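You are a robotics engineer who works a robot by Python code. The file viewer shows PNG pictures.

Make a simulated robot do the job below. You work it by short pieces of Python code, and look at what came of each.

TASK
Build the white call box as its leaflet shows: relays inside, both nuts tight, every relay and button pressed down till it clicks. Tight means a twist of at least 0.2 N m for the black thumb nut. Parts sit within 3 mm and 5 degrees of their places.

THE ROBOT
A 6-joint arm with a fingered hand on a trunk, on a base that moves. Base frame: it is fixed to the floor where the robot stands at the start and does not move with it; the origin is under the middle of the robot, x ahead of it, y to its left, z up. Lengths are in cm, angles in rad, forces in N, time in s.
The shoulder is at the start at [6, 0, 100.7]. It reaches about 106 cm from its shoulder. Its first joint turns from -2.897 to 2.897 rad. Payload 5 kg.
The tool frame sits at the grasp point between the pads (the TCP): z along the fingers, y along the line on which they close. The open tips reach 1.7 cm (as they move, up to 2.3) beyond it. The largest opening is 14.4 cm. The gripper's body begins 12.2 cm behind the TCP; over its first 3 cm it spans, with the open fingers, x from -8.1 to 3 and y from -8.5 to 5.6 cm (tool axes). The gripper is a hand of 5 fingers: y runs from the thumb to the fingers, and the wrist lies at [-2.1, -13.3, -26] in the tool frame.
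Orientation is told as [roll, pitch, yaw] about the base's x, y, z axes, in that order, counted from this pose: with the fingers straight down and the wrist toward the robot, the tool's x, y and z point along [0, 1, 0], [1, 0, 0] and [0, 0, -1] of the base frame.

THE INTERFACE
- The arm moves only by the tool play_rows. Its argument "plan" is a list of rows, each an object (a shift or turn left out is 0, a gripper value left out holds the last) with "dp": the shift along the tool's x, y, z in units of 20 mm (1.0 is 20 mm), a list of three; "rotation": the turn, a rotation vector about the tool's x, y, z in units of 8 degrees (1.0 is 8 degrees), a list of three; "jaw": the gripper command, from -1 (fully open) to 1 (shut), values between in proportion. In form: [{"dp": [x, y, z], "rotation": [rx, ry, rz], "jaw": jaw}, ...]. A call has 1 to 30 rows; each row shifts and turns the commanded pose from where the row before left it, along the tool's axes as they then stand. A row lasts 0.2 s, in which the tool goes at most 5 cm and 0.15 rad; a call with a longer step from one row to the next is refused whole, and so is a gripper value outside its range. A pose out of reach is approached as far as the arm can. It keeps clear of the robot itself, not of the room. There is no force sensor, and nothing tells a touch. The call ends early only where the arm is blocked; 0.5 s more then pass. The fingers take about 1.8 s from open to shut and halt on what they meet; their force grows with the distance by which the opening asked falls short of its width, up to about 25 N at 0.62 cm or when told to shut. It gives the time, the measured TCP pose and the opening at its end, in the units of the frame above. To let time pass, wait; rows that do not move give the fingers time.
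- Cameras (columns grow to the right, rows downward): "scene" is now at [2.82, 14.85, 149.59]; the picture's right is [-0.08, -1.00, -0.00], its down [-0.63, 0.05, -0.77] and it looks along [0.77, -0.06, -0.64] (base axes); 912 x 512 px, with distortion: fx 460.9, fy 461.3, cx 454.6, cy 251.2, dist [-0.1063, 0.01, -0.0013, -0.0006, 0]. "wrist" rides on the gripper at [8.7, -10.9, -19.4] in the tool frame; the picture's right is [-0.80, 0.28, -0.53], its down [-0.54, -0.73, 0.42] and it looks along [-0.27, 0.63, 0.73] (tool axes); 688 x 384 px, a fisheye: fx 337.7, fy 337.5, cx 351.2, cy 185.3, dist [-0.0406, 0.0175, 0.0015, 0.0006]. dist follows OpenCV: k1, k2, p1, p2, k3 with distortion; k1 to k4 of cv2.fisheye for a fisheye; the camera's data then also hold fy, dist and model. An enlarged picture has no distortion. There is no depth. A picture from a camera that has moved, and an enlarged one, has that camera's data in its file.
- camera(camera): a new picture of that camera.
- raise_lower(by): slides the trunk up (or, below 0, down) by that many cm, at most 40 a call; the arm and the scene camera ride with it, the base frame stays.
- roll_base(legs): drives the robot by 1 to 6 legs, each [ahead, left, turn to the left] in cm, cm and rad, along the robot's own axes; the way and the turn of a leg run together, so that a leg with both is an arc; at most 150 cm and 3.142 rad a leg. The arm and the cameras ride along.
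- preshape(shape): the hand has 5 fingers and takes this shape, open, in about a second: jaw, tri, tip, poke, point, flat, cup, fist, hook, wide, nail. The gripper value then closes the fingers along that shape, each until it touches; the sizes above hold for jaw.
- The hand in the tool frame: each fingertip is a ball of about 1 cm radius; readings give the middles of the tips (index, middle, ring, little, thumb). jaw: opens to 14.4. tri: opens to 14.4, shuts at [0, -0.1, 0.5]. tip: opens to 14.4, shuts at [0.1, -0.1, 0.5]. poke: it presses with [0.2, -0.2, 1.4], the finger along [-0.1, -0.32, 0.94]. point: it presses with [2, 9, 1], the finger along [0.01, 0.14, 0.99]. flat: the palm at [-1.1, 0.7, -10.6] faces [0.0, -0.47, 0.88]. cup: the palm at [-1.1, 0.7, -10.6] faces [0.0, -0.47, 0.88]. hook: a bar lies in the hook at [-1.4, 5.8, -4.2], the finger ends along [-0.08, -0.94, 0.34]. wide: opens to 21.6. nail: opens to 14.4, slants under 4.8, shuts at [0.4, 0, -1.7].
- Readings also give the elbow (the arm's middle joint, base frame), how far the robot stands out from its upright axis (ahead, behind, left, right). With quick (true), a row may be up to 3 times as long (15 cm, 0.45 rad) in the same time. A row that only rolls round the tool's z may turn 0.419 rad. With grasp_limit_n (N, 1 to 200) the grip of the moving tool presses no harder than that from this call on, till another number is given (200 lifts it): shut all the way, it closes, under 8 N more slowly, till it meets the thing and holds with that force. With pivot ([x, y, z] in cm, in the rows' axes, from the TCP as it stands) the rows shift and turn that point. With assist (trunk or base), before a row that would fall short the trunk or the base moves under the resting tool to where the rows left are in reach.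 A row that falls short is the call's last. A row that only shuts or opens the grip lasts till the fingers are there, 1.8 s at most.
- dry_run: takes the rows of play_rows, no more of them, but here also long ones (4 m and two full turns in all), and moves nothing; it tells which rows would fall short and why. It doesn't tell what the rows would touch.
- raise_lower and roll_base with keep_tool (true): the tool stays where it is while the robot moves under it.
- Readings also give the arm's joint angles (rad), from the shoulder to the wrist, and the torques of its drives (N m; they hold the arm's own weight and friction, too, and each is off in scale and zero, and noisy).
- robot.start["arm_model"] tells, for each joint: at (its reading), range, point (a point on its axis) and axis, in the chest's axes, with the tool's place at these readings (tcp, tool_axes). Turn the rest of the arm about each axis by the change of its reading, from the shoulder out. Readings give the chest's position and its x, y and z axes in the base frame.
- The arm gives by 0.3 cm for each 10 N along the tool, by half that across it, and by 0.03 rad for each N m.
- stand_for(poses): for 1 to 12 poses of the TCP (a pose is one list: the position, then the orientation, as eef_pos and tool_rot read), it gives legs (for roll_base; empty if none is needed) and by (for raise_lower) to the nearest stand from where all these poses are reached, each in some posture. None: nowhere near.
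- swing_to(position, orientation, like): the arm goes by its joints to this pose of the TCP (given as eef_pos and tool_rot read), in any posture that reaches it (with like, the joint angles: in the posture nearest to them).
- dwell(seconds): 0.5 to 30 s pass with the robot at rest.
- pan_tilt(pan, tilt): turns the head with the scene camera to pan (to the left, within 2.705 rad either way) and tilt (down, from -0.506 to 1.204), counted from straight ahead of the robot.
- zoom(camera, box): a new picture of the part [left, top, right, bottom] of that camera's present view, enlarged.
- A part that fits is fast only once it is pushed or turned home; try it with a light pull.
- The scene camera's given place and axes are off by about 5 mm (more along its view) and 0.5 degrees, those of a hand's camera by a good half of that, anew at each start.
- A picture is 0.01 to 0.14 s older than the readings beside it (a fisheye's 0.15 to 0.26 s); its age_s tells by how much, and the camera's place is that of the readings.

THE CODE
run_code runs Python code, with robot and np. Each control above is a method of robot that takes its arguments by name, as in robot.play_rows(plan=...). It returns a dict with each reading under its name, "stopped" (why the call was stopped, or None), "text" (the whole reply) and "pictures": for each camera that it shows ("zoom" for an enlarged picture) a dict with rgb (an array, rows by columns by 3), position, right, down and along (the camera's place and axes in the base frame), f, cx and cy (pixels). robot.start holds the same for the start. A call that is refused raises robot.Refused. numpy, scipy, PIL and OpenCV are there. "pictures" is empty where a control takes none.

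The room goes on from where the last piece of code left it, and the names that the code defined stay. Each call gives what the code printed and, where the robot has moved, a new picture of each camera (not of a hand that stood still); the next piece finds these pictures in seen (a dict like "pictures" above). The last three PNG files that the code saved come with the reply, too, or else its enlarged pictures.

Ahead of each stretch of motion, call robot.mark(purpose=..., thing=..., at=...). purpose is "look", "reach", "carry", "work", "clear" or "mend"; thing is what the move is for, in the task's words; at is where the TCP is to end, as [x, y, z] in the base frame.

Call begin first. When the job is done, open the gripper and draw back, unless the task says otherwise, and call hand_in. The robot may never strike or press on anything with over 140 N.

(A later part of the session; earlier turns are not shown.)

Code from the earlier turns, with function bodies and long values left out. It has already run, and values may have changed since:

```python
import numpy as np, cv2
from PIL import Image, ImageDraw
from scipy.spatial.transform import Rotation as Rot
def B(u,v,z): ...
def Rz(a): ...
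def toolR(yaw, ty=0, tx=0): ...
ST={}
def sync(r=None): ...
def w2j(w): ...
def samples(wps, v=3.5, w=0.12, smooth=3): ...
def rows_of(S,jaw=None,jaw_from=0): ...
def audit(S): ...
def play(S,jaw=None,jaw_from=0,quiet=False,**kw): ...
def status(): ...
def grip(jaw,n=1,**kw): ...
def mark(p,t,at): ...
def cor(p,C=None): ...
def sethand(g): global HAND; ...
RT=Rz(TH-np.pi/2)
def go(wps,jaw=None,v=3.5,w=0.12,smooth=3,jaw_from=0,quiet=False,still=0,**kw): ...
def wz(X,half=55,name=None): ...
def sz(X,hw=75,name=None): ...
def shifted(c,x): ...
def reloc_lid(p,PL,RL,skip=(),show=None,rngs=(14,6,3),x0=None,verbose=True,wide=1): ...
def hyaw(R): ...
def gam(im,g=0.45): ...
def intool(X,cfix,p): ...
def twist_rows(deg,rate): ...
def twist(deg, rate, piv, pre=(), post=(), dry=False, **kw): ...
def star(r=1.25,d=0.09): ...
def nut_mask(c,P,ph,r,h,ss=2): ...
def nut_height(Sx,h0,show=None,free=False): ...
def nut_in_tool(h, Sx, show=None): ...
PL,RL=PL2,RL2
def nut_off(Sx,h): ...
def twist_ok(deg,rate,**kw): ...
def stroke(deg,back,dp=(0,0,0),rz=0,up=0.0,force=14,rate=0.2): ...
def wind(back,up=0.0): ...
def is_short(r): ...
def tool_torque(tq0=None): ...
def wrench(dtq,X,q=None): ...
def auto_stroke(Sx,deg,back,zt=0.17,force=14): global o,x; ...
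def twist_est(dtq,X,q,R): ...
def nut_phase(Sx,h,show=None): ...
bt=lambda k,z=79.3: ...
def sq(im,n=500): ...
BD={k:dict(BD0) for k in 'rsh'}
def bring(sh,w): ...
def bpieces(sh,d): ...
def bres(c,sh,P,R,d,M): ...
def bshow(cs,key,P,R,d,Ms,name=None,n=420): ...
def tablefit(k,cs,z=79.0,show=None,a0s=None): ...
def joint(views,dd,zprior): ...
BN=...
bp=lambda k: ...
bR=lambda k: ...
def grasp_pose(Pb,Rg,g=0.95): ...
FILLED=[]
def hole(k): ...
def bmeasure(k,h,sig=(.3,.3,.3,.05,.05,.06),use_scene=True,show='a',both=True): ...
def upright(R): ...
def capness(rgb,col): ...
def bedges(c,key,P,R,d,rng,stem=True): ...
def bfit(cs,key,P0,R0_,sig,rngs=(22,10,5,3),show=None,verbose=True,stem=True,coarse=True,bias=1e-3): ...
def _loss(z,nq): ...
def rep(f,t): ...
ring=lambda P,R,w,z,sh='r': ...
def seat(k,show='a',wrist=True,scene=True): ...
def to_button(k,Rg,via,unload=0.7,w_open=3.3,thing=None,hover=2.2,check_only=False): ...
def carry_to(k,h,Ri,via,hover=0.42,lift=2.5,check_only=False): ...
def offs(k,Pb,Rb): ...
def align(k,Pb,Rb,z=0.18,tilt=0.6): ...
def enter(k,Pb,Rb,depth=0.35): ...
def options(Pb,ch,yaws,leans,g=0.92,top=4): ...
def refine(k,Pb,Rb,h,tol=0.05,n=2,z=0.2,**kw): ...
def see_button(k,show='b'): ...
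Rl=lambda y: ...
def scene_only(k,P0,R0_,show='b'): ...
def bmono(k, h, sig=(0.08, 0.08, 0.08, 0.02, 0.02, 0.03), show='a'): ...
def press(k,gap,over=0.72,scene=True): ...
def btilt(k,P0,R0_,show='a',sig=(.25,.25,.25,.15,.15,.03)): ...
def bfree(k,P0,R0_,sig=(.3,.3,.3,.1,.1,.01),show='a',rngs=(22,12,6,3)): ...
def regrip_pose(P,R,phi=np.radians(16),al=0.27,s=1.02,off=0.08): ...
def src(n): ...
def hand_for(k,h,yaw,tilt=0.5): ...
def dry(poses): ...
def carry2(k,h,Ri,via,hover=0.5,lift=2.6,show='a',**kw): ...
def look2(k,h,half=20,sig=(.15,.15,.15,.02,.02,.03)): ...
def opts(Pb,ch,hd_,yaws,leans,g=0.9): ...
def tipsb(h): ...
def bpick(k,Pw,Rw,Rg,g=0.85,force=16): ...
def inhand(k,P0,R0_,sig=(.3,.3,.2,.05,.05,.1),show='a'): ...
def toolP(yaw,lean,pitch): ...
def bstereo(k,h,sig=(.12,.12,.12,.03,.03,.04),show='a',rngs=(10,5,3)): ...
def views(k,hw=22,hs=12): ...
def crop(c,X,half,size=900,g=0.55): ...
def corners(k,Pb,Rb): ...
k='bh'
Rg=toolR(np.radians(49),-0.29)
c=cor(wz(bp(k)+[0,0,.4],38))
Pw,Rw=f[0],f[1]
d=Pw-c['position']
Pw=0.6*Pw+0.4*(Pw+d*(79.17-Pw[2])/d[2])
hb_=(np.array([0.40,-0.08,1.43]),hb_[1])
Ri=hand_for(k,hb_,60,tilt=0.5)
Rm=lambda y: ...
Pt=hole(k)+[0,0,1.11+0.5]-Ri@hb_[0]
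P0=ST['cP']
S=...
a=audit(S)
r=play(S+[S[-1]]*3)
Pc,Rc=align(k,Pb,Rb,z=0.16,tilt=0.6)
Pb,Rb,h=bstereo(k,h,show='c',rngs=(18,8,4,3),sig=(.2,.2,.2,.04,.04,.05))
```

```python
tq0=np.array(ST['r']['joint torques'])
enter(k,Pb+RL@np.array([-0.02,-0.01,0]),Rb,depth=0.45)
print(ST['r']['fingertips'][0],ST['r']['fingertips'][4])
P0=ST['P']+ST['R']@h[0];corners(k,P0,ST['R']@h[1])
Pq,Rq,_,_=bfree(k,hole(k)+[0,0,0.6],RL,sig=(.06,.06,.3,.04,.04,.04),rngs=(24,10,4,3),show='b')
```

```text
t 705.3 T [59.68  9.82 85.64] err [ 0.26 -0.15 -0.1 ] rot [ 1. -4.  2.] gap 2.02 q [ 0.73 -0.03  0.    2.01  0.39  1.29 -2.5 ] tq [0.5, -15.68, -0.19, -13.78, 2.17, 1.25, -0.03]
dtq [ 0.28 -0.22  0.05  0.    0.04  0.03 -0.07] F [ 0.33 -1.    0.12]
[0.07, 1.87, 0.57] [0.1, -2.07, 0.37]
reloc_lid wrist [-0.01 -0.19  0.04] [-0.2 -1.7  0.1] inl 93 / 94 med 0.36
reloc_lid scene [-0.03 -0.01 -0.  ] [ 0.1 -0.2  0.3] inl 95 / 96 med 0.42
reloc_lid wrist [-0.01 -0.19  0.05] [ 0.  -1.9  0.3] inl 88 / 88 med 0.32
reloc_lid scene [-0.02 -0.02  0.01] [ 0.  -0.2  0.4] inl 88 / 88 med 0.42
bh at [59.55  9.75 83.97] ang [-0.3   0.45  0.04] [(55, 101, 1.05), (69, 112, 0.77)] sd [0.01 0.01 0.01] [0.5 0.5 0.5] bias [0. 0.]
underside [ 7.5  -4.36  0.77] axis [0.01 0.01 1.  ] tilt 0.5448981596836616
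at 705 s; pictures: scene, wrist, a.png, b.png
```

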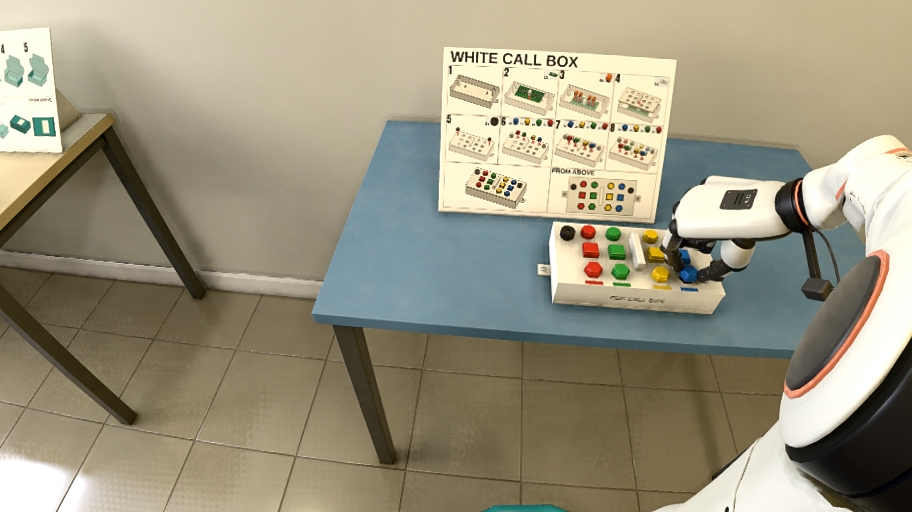

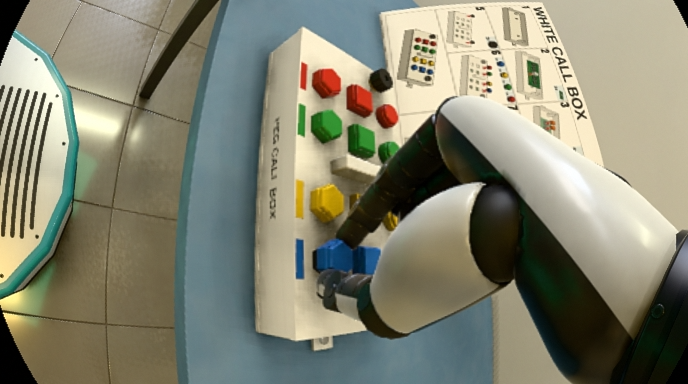

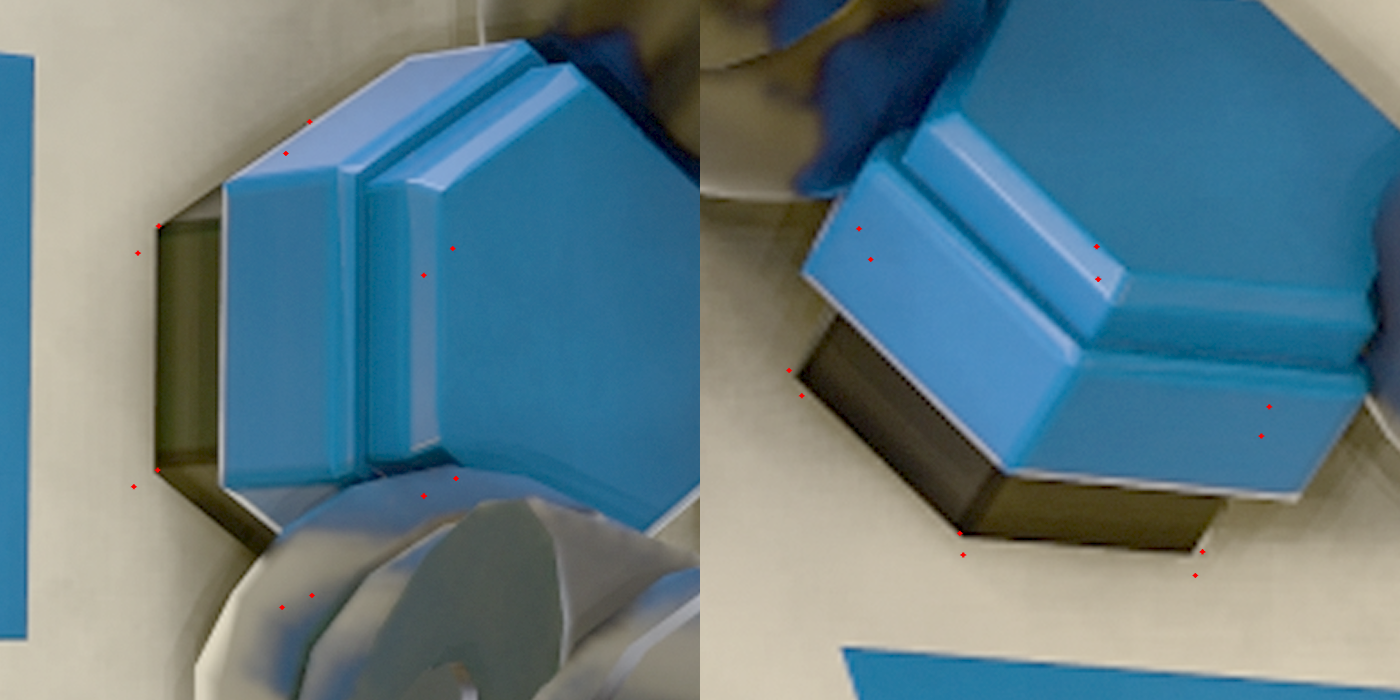

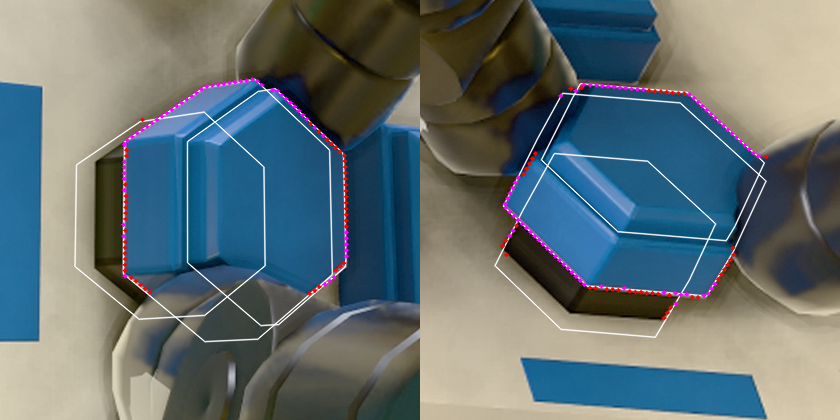

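```python
press(k,0.75,over=0.62)
print(ST['gap'],[RL.T@(ST['P']+ST['R']@np.array(t)-hole(k)) for t in (ST['r']['fingertips'][0],ST['r']['fingertips'][4])],is_short(ST['r']))
Pq,Rq,_,_=bfree(k,hole(k)+[0,0,0.04],RL,sig=(.06,.06,.2,.05,.05,.08),rngs=(12,6,4,3),show='b')
```

```text
t 707.0 T [59.72 10.04 85.24] err [ 0.48 -0.1   0.87] rot [  5. -16.  -2.] gap 1.62 q [ 0.73 -0.02  0.    2.02  0.41  1.26 -2.51] tq [-0.32, -5.59, -0.22, -3.46, -1.14, 0.74, 0.2]
F [ -1.84  -2.43 -20.66] [0.04, 1.51, 0.45] [-0.15, -1.65, 0.29]
bh wrist gap under cap -0.03 89
bh scene gap under cap -0.01 96
1.62 [array([-1.09,  1.05,  1.56]), array([ 1.72, -0.38,  1.85])] []
reloc_lid wrist [ 0.   -0.25  0.13] [ 0.2 -9.  -0.2] inl 88 / 88 med 0.28
reloc_lid scene [-0.02 -0.02  0.02] [ 0.  -0.3  0.2] inl 88 / 88 med 0.43
bh at [59.57  9.79 83.21] ang [-0.98 -0.7   1.21] [(61, 85, 0.7), (77, 95, 0.53)] sd [0.01 0.01 0.01] [0.5 0.4 0.5] bias [ 0. -0.]
underside [ 7.52 -4.33  0.  ] axis [-0.01  0.02  1.  ] tilt 1.198697518408973
at 707 s; pictures: scene, wrist, a.png, b.png
```

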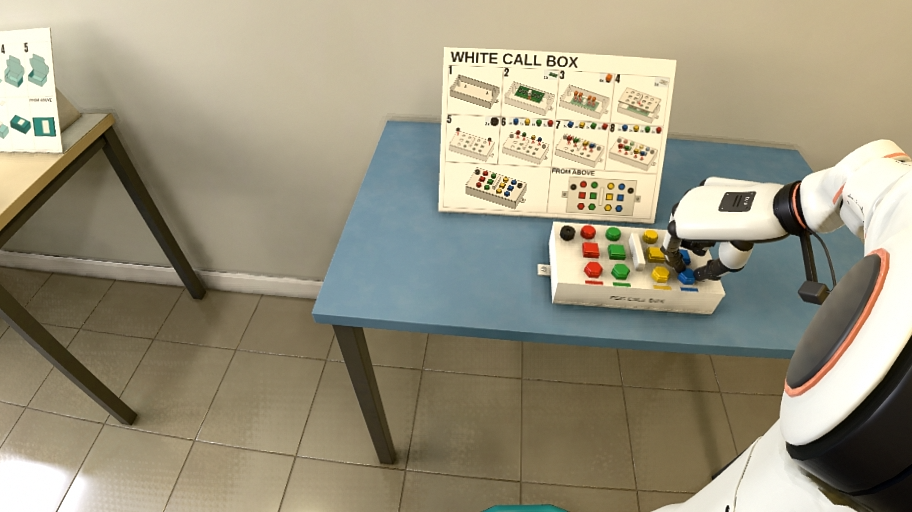

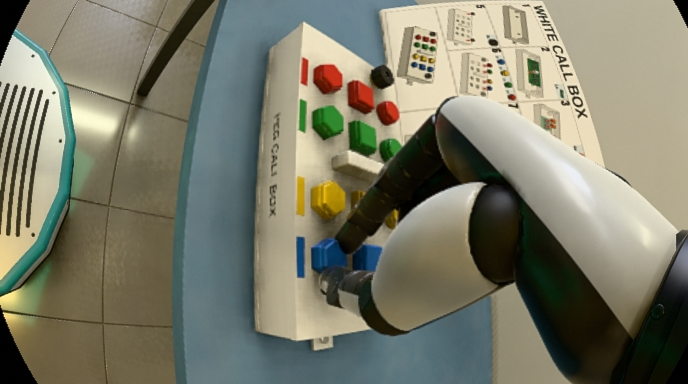

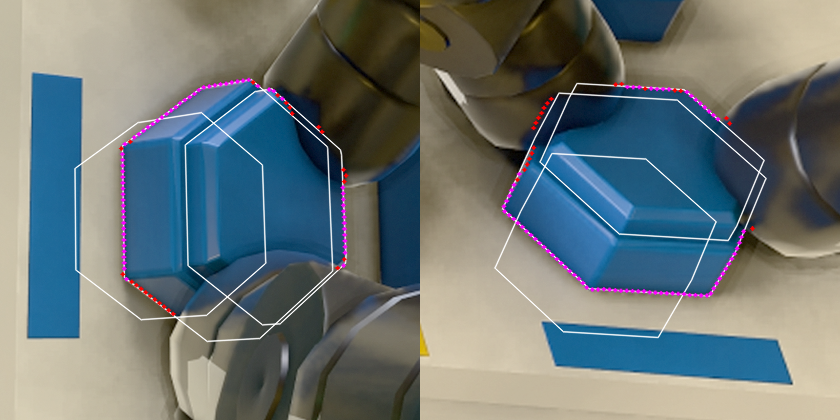

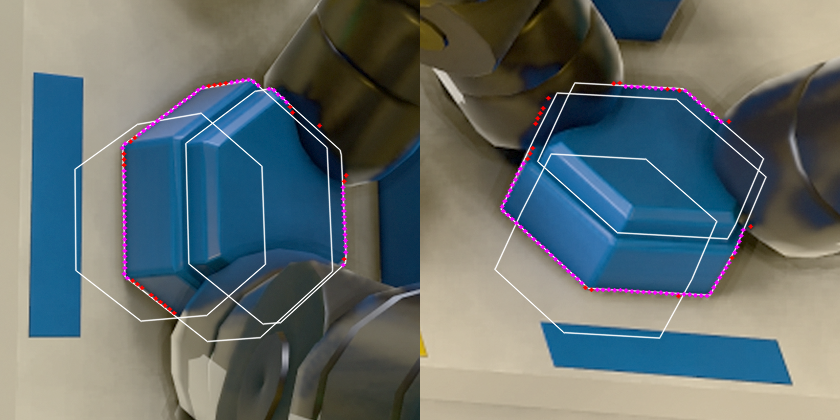

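```python
FILLED.append(('h',3))
P0=ST['cP'];mark('clear',BN[k],P0+[0,0,7.5])
go([(P0+[0,0,1.3],None,0.4)],jaw=w2j(2.4),smooth=1,quiet=True)
go([(P0+[0,0,4],None,1.5),(P0+RT@np.array([0.5,0.5,7.5]),toolR(np.radians(55),-0.2),2.0)],jaw=w2j(3.0),still=2)
zl=sz(PL,110,'a');xs=reloc_lid(zl,PL,RL,skip=FILLED)
res={}
for sh in 'rsh':
    for col in 'rgyb':
        kk=col+sh;c=shifted(cor(sz(hole(kk)+[0,0,.6],16)),xs)
        f=bfit([c],kk,hole(kk)+[0,0,0.05],RL,[.03,.01,.3,.003,.003,.06],stem=False,verbose=False,coarse=False,rngs=(16,8,4,3))
        if f is None: print(kk,'hidden');continue
        o=RL.T@(f[0]-hole(kk));res[kk]=bshow([c],kk,f[0],f[1],BD[sh],f[2])
        print(kk,'du %.3f gap %.3f yaw %.1f'%(o[0],o[2],Rot.from_matrix(RL.T@f[1]).as_euler('xyz',degrees=True)[2]),len(f[2][0]['k']))
g_=lambda kk:cv2.resize(res[kk],(300,300),interpolation=cv2.INTER_AREA) if kk in res else np.zeros((300,300,3),np.uint8)
Image.fromarray(np.vstack([np.hstack([g_(c_+s_) for c_ in 'rgyb']) for s_ in 'rsh'])).save('b.png')
```

```text
t 709.8 T [60.11 10.43 91.65] err [ 0.33 -0.03 -0.22] rot [ 5. -2.  0.] gap 2.84 q [ 0.73 -0.02  0.    1.85  0.29  1.45 -2.3 ] tq [0.39, -16.85, -0.24, -13.61, 2.37, 1.01, -0.04]
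reloc_lid scene [-0.02 -0.01  0.01] [-0.  -0.2  0.3] inl 88 / 88 med 0.38
rr du 0.018 gap -0.027 yaw 0.0 132
gr du 0.021 gap -0.024 yaw 0.0 123
yr du 0.023 gap -0.016 yaw -0.0 125
br du 0.013 gap -0.002 yaw 0.0 113
rs du 0.028 gap -0.037 yaw -0.4 130
gs du 0.035 gap -0.029 yaw 0.4 124
ys du 0.021 gap -0.030 yaw 0.2 139
bs du 0.009 gap -0.016 yaw -0.0 134
rh du 0.032 gap -0.056 yaw -0.7 128
gh du 0.026 gap -0.047 yaw 1.7 132
yh du 0.019 gap -0.010 yaw -1.4 130
bh du 0.012 gap 0.003 yaw 1.2 129
at 710 s; pictures: scene, wrist, a.png, b.png
```

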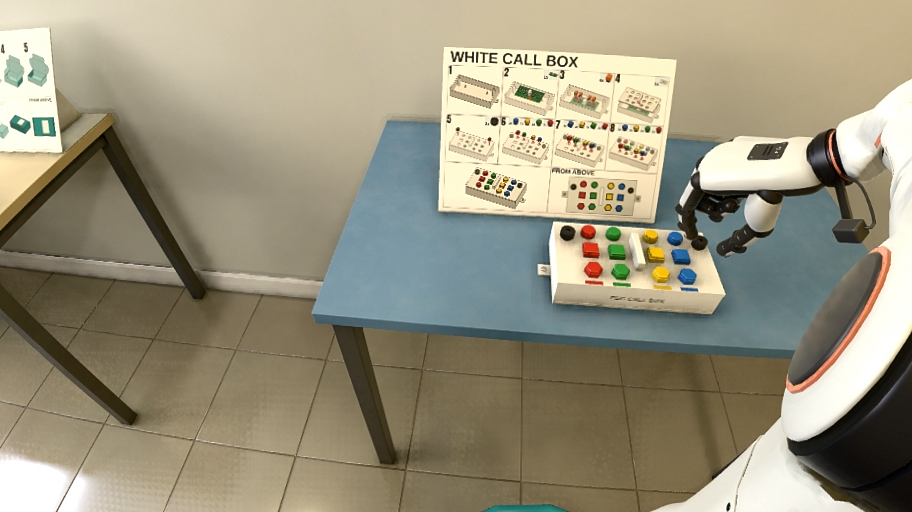

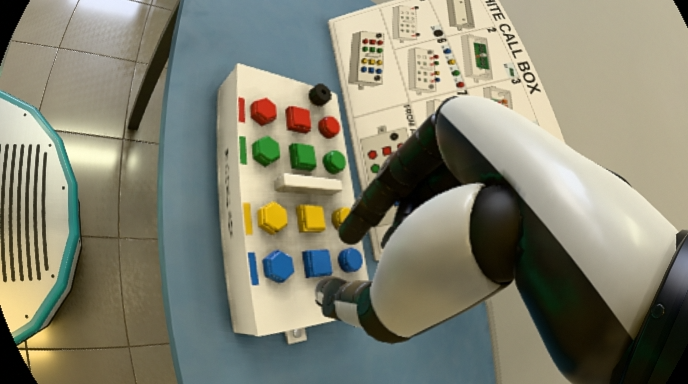

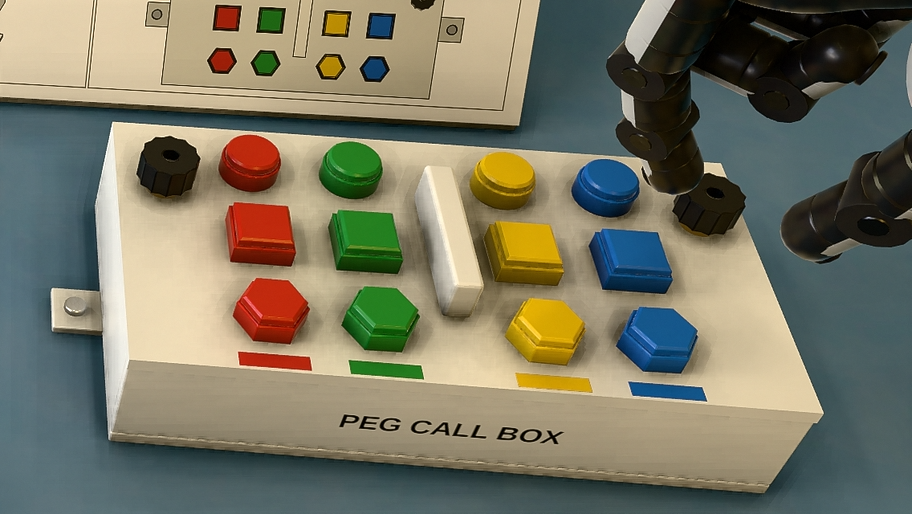

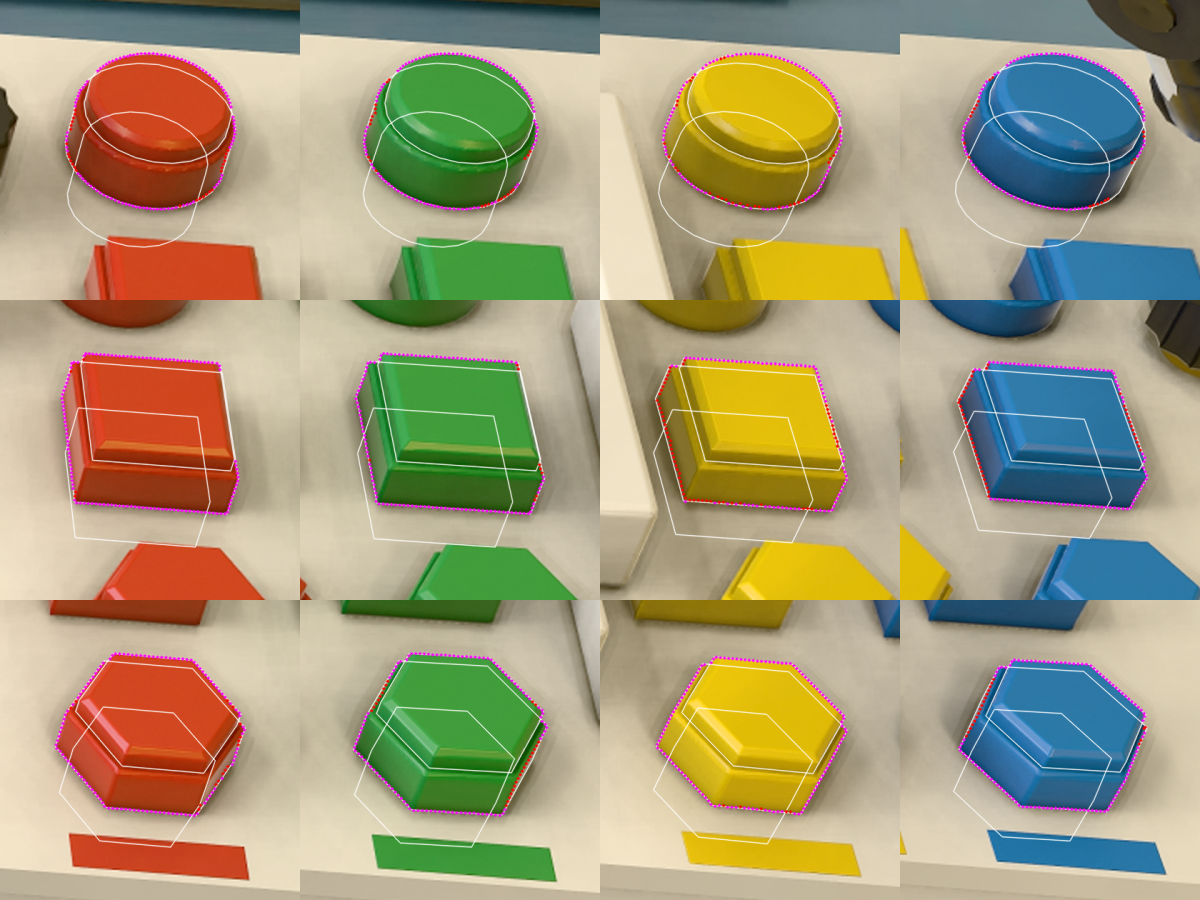

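```python
k='rr';Rg=toolR(np.radians(48),-0.06);Pg=grasp_pose(hole(k),Rg,0.9);sethand(3.1)
S=samples([(B(48,17,90.2),Rg,3.5),(Pg+[0,0,3.6],Rg,2.5),(Pg+[0,0,1.8],Rg,1.2)]);a=audit(S);print({x:a[x] for x in('e','m','q5','leaf','wall','n')},a['q'])
r=robot.dry_run(plan=rows_of([S[len(S)//2],S[-1],(Pg,Rg)]));assert r['text'].startswith('every row')
mark('reach',BN[k],Pg);r=play(S+[S[-1]]*2,w2j(3.1));print(is_short(r))
c=cor(wz(hole(k)+[0,0,.5],38))
f=bfit([c],k,hole(k),RL,[.3,.3,.1,1e-4,1e-4,.05],show='b',coarse=False,rngs=(26,12,5,3),stem=False)
Pw=f[0];print(ST['R'].T@(grasp_pose(Pw,ST['R'],0.9)-ST['P']))
```

```text
{'e': np.float64(0.0), 'm': np.float64(0.7), 'q5': np.float64(1.1), 'leaf': (np.float64(9.2), 'hand18'), 'wall': (np.float64(36.7), 'hand8'), 'n': 10} [ 0.34  0.08  0.    1.86  0.39  1.1  -1.75]
t 712.3 T [44.66 18.59 86.55] err [ 0.33 -0.01 -0.06] rot [-2. -2.  2.] gap 3.0 q [ 0.35  0.09  0.    1.86  0.39  1.1  -1.76] tq [0.53, -19.82, -0.21, -13.99, 1.95, 0.33, -0.08]
[]
rr at [44.7  18.43 83.07] ang [0.02 0.09 0.29] [(98, 126, 0.62)] sd [0.02 0.01 0.04] [0. 0. 0.] bias [0.]
[ 0.23 -0.18  1.89]
at 712 s; pictures: scene, wrist, b.png
```

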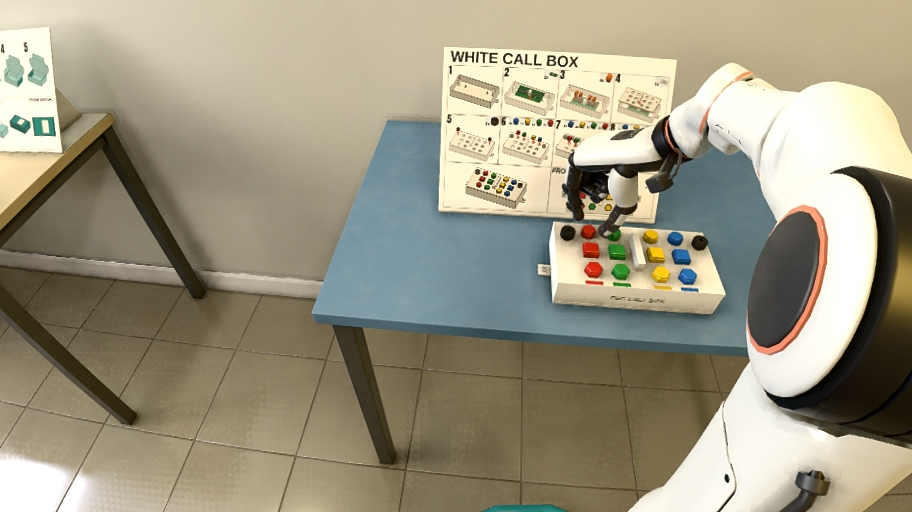

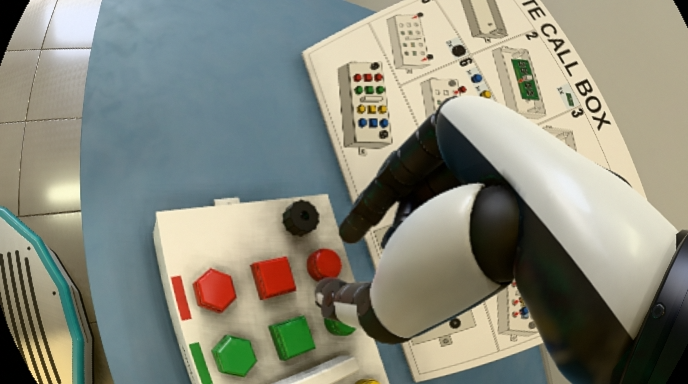

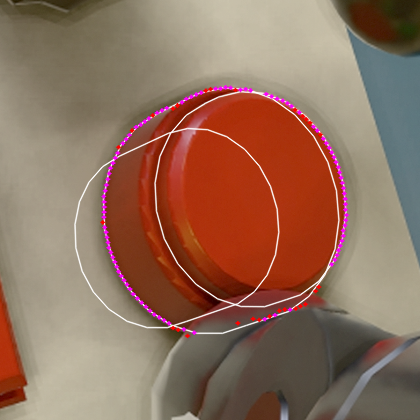

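```python
Pw2=Pw+(Pw-c['position'])*((83.15-Pw[2])/(Pw-c['position'])[2])
sync();Pg=grasp_pose(Pw2,Rg,0.92);d=Pg-ST['cP']
go([(ST['cP']+d*[1,1,0.3],Rg,0.8),(Pg,Rg,0.6)],still=1)
grip(1.0,n=2,grasp_limit_n=6);status();tq0=np.array(ST['r']['joint torques']);z0=ST['P'][2]
print([RL.T@(ST['P']+ST['R']@np.array(t)-hole(k)) for t in (ST['r']['fingertips'][0],ST['r']['fingertips'][4])])
seat(k,show='b')
mark('work',BN[k],ST['P']+[0,0,0.3])
go([(ST['cP']+[0,0,0.42],None,0.14)],still=2,smooth=1)
dt=np.array(ST['r']['joint torques'])-tq0;print('F',RT.T@wrench(dt,hole(k))[0][:3],'rise',ST['P'][2]-z0)
print([RL.T@(ST['P']+ST['R']@np.array(t)-hole(k)) for t in (ST['r']['fingertips'][0],ST['r']['fingertips'][4])])
seat(k,show='a')
```

```text
t 713.6 T [44.93 18.51 85.27] err [ 0.24 -0.12  0.52] rot [ 4. -8. -2.] gap 3.09 q [ 0.36  0.09  0.    1.88  0.42  1.07 -1.78] tq [-1.03, -14.0, -0.22, -8.13, 0.58, 1.13, -0.04]
grip gap 1.43 tips [0.11, 1.55, 0.68] [0.0, -2.46, 0.4] None
t 714.5 T [44.89 18.59 85.31] err [ 0.3  -0.05  0.56] rot [ 7. -9. -2.] gap 1.43 q [ 0.36  0.09  0.    1.88  0.43  1.07 -1.78] tq [0.06, -13.18, -0.24, -6.42, -0.52, 1.26, -0.02]
[array([-0.81,  1.25,  1.41]), array([ 2.21, -1.39,  1.66])]
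rr wrist gap under cap -0.35 110
rr scene gap under cap -0.01 109
t 716.1 T [44.6  18.39 85.32] err [0.01 0.14 0.15] rot [ 4. -1.  0.] gap 1.0 q [ 0.35  0.09  0.    1.88  0.41  1.07 -1.77] tq [2.2, -17.0, -0.14, -10.69, 0.11, 0.25, -0.13]
F [3.75 1.68 6.29] rise 0.009999999999990905
[array([-0.85,  0.86,  1.42]), array([ 1.32, -1.05,  1.82])]
rr wrist gap under cap -0.09 77
rr scene gap under cap -0.02 84
at 716 s; pictures: scene, wrist, b.png, a.png
```

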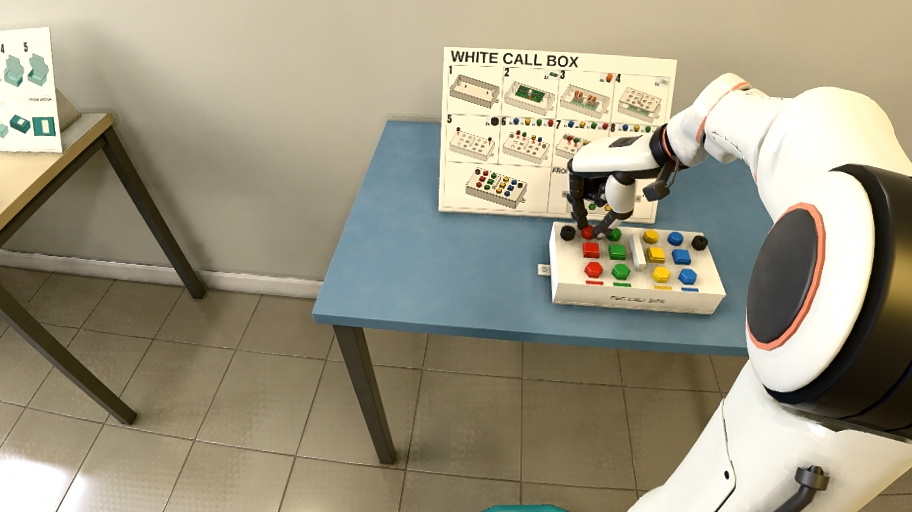

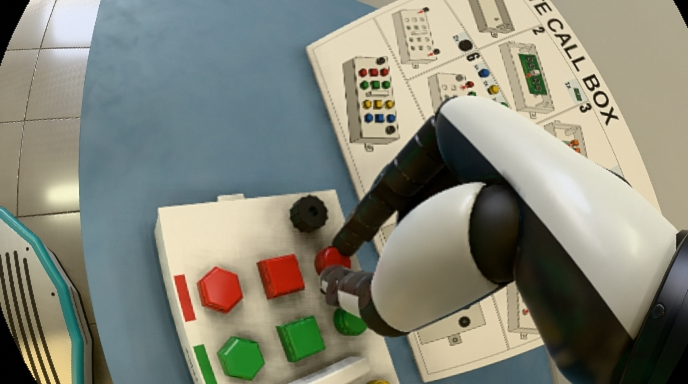

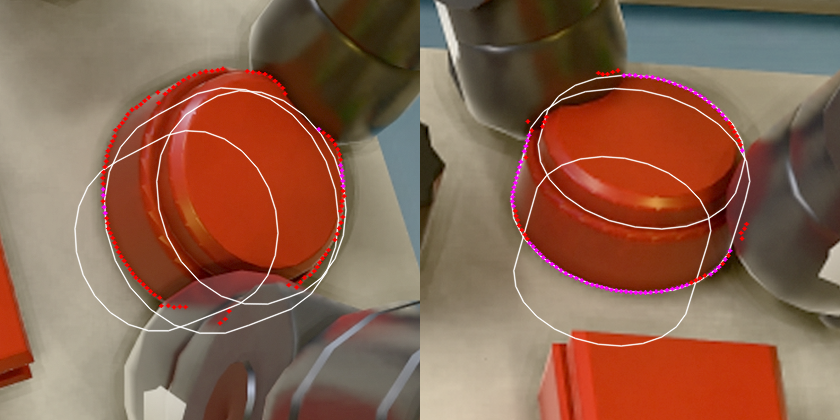

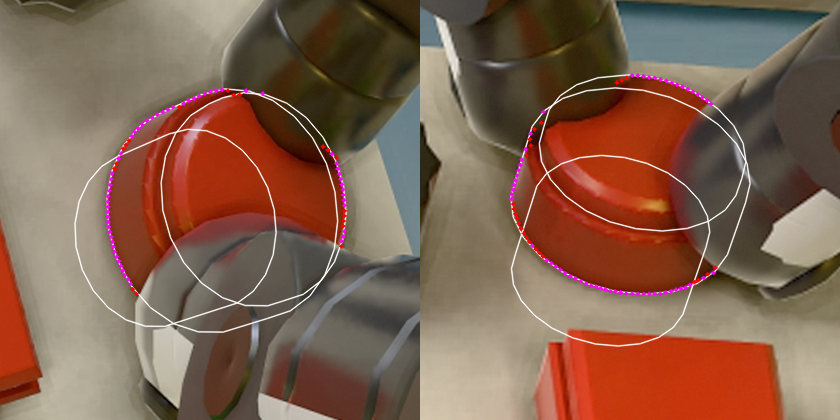

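```python
tq0=np.array(ST['r']['joint torques'])
mark('work',BN[k],ST['P']-[0,0,0.1])
go([(ST['cP']+[0,0,-0.95],None,0.35)],still=2,grasp_limit_n=16)
dt=np.array(ST['r']['joint torques'])-tq0;print('F',RT.T@wrench(dt,hole(k))[0][:3])
print([RL.T@(ST['P']+ST['R']@np.array(t)-hole(k)) for t in (ST['r']['fingertips'][0],ST['r']['fingertips'][4])])
seat(k,wrist=False)
z=sz(hole(k)+[1,0,1],34,'b')
```

```text
t 718.0 T [44.79 18.48 85.26] err [ 0.16 -0.    1.04] rot [ -1. -12.  -2.] gap 0.59 q [ 0.35  0.09  0.    1.88  0.41  1.06 -1.77] tq [1.04, -6.94, -0.25, -2.27, -1.74, 0.49, -0.16]
F [ -1.46   1.55 -17.55]
[array([-0.69,  0.94,  1.34]), array([ 1.3 , -0.31,  1.93])]
rr scene gap under cap -0.05 82
at 718 s; pictures: scene, wrist, a.png, b.png
```

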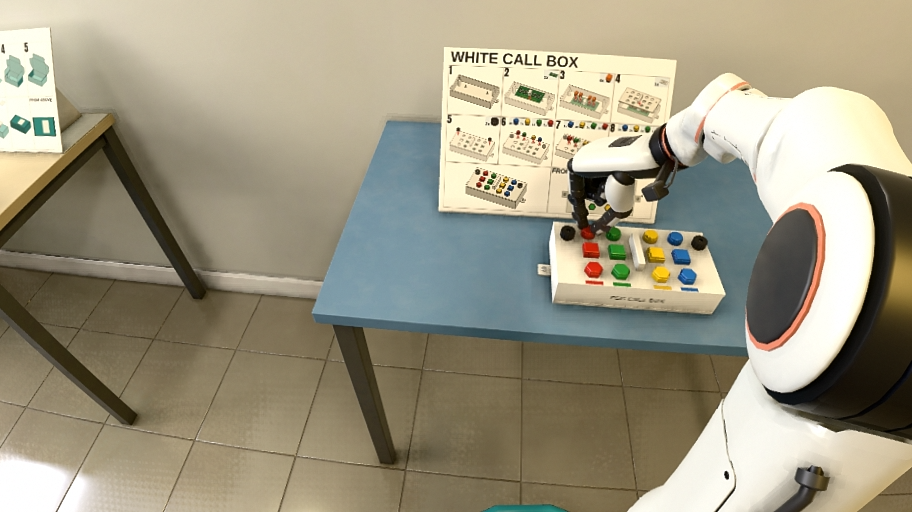

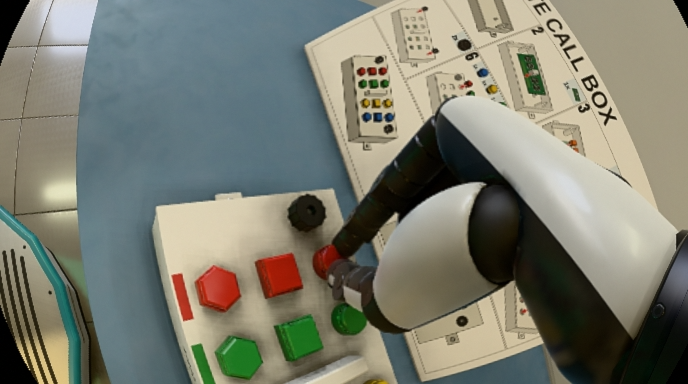

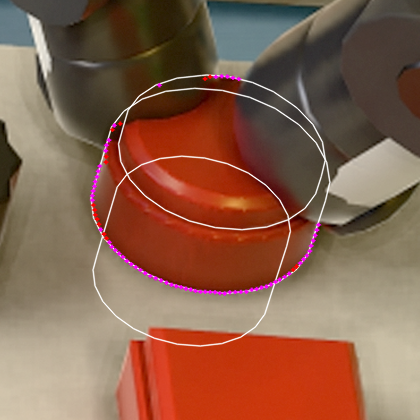

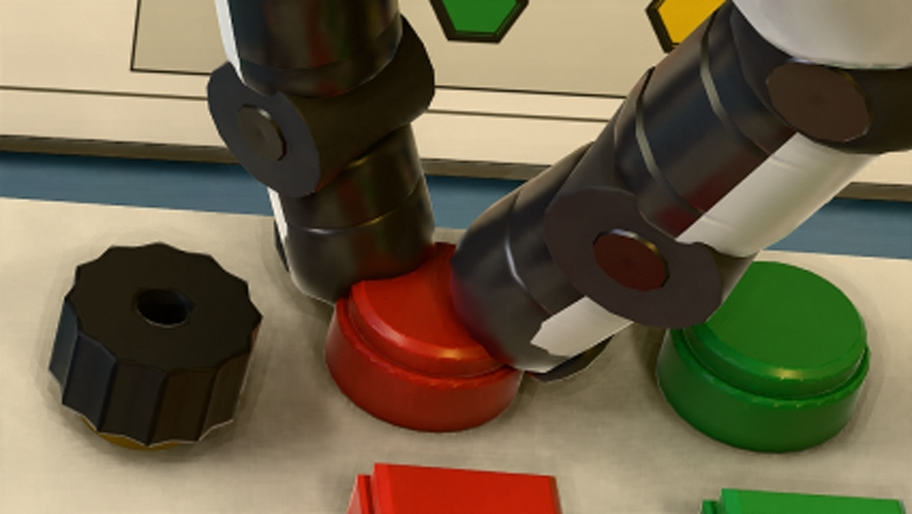

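```python
P0=ST['cP'];Pend=B(62,8,103);Rend=toolR(np.radians(60),-0.05)
wps=[(P0+[0,0,6],None,1.8),(B(52,14,98),toolR(np.radians(53),-0.05),3.2),(Pend,Rend,3.2)]
r=robot.dry_run(plan=rows_of([(p,r_ if r_ is not None else ST['cR']) for p,r_,_ in wps]));print(r['text'][:60]);assert r['text'].startswith('every row')
mark('clear',BN[k],Pend)
go([(P0+[0,0,1.6],None,0.45)],jaw=w2j(2.0),smooth=1,quiet=True)
S=samples(wps);print({x:v for x,v in audit(S).items() if x in('e','m','leaf')})
r=play(S+[S[-1]]*3,-1.0,jaw_from=3,grasp_limit_n=200);print(is_short(r))
zl=sz(PL,110,'a');xs=reloc_lid(zl,PL,RL,skip=FILLED)
for sh in 'rsh':
    out=[]
    for col in 'rgyb':
        kk=col+sh;c=shifted(cor(sz(hole(kk)+[0,0,.6],16)),xs)
        f=bfit([c],kk,hole(kk)+[0,0,0.05],RL,[.03,.01,.3,.003,.003,.06],stem=False,verbose=False,coarse=False,rngs=(16,8,4,3))
        if f is None: out.append(kk+' hidden');continue
        o=RL.T@(f[0]-hole(kk));out.append('%s du %.2f gap %.2f yaw %.1f (%d)'%(kk,o[0],o[2],Rot.from_matrix(RL.T@f[1]).as_euler('xyz',degrees=True)[2],len(f[2][0]['k'])))
    print(' | '.join(out))
z=sz(B(38,33,88),150,'b')
```

```text
every row is in reach
fingertips at the last pose, as now be
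{'e': np.float64(0.0), 'm': np.float64(0.61), 'leaf': (np.float64(9.0), 'hand18')}
t 722.7 T [ 62.04   8.01 102.89] err [ 0.02 -0.03 -0.11] rot [ 7. -0. -4.] gap 13.94 q [ 0.79  0.09  0.    1.45 -0.03  2.03 -2.4 ] tq [-0.24, -18.09, -0.2, -13.54, 2.24, 1.66, -0.01]
[]
reloc_lid scene [-0.02 -0.02  0.01] [ 0.  -0.3  0.4] inl 88 / 88 med 0.41
rr du 0.04 gap -0.08 yaw 0.0 (132) | gr du 0.02 gap -0.03 yaw 0.0 (123) | yr du 0.02 gap -0.02 yaw -0.0 (125) | br du 0.01 gap -0.01 yaw 0.0 (113)
rs du 0.03 gap -0.04 yaw -0.4 (130) | gs du 0.04 gap -0.04 yaw 0.4 (124) | ys du 0.02 gap -0.03 yaw 0.3 (139) | bs du 0.01 gap -0.02 yaw -0.1 (135)
rh du 0.03 gap -0.06 yaw -0.7 (128) | gh du 0.03 gap -0.05 yaw 1.7 (133) | yh du 0.02 gap -0.01 yaw -1.4 (130) | bh du 0.01 gap -0.00 yaw 1.2 (129)
at 723 s; pictures: scene, wrist, a.png, b.png
```

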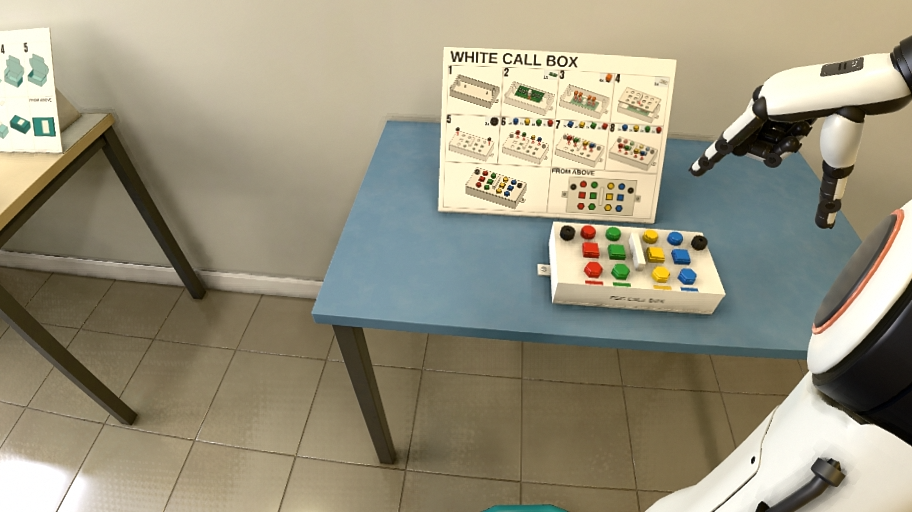

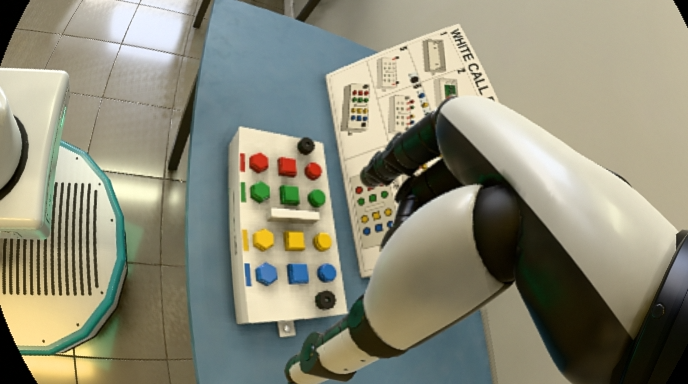

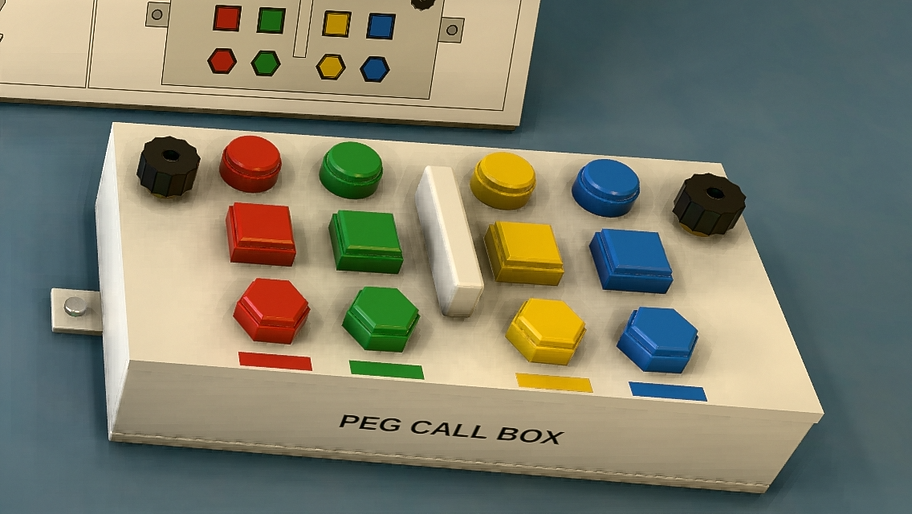

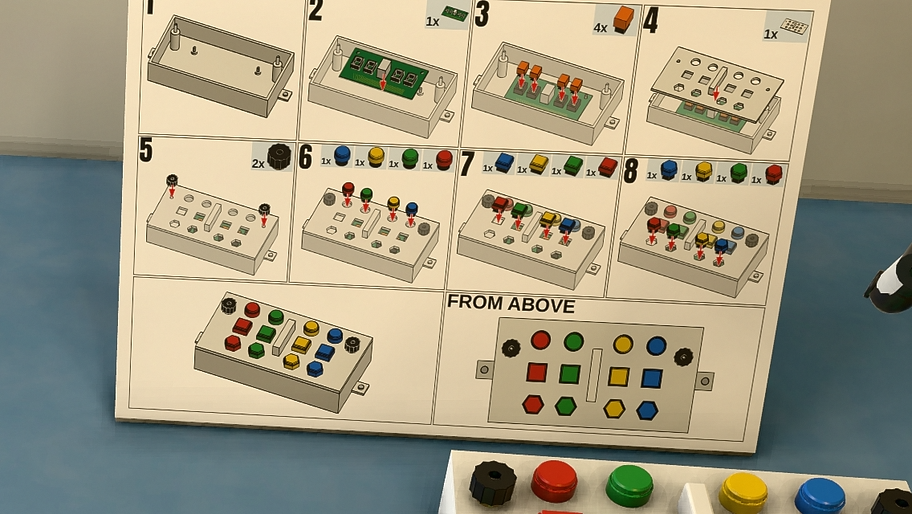

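```python
wl=wz(PL,110,'a');xw=reloc_lid(wl,PL,RL,skip=FILLED)
zl=sz(PL,110);xs=reloc_lid(zl,PL,RL,skip=FILLED)
ims={}
for sh in 'rsh':
    for col in 'rgyb':
        kk=col+sh;cz=shifted(cor(sz(hole(kk)+[0,0,.6],16)),xs);cw=shifted(cor(wz(hole(kk)+[0,0,.6],24)),xw)
        f1=bfit([cw],kk,hole(kk),RL,[.1,.1,.003,.003,.003,.06],stem=False,verbose=False,coarse=False,rngs=(20,10,4,3))
        f2=bfit([cz],kk,hole(kk),RL,[.1,.1,.003,.003,.003,.06],stem=False,verbose=False,coarse=False,rngs=(16,8,4,3))
        o1=RL.T@(f1[0]-hole(kk));o2=RL.T@(f2[0]-hole(kk))
        s1=RL.T@(hole(kk)-cw['position']);s1=s1[:2]/-s1[2];s2=RL.T@(hole(kk)-cz['position']);s2=s2[:2]/-s2[2]
        dz=(o1[:2]-o2[:2])@(s1-s2)/((s1-s2)@(s1-s2))
        print(kk,'wrist',np.round(o1[:2],3),'scene',np.round(o2[:2],3),'slopes',np.round(s1,2),np.round(s2,2),'-> z %.3f'%dz,'uv',np.round(o2[:2]-dz*s2,3))
        if sh=='r': ims[kk]=np.vstack([cv2.resize(gam(crop(c_,hole(kk)+[0,0,.5],1.7,size=400,g=0.8)['rgb'],1.0),(400,400)) for c_ in (cw,cz)])
Image.fromarray(np.hstack([ims[c_+'r'] for c_ in 'rgy'])).save('b.png')
```

```text
reloc_lid wrist [-0.01 -0.01  0.19] [ 2.3 -2.4  1.3] inl 88 / 88 med 0.36
reloc_lid scene [-0.02 -0.02  0.01] [ 0.  -0.3  0.4] inl 88 / 88 med 0.41
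rr wrist [ 0.06 -0.09] scene [ 0.02 -0.07] slopes [-0.57  0.63] [0.31 1.08] -> z -0.025 uv [ 0.03 -0.04]
gr wrist [ 0.03 -0.04] scene [ 0.01 -0.02] slopes [-0.46  0.63] [0.39 1.08] -> z -0.005 uv [ 0.01 -0.01]
yr wrist [ 0.03 -0.05] scene [ 0.01 -0.01] slopes [-0.29  0.63] [0.51 1.08] -> z 0.002 uv [ 0.01 -0.02]
br wrist [ 0.03 -0.05] scene [ 0.01 -0.02] slopes [-0.18  0.63] [0.59 1.08] -> z 0.001 uv [ 0.01 -0.02]
rs wrist [ 0.02 -0.02] scene [ 0.02 -0.03] slopes [-0.57  0.52] [0.31 1.  ] -> z -0.006 uv [ 0.02 -0.02]
gs wrist [ 0.01 -0.02] scene [ 0.03 -0.02] slopes [-0.46  0.52] [0.39 1.  ] -> z 0.018 uv [ 0.02 -0.04]
ys wrist [ 0.02 -0.03] scene [ 0.   -0.02] slopes [-0.29  0.52] [0.51 1.  ] -> z -0.012 uv [ 0.01 -0.01]
bs wrist [ 0.03 -0.03] scene [ 0.   -0.02] slopes [-0.18  0.52] [0.59 1.  ] -> z -0.019 uv [ 0.01 -0.  ]
rh wrist [-0.   -0.01] scene [ 0.02 -0.03] slopes [-0.57  0.4 ] [0.31 0.92] -> z 0.008 uv [ 0.01 -0.04]
gh wrist [ 0.02 -0.01] scene [ 0.01 -0.03] slopes [-0.46  0.4 ] [0.39 0.92] -> z -0.017 uv [ 0.02 -0.01]
yh wrist [ 0.01 -0.02] scene [ 0.01 -0.02] slopes [-0.29  0.4 ] [0.51 0.92] -> z -0.001 uv [ 0.01 -0.02]
bh wrist [ 0.01 -0.01] scene [ 0.01 -0.03] slopes [-0.18  0.4 ] [0.59 0.92] -> z -0.012 uv [ 0.02 -0.01]
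at 723 s; pictures: a.png, b.png
```

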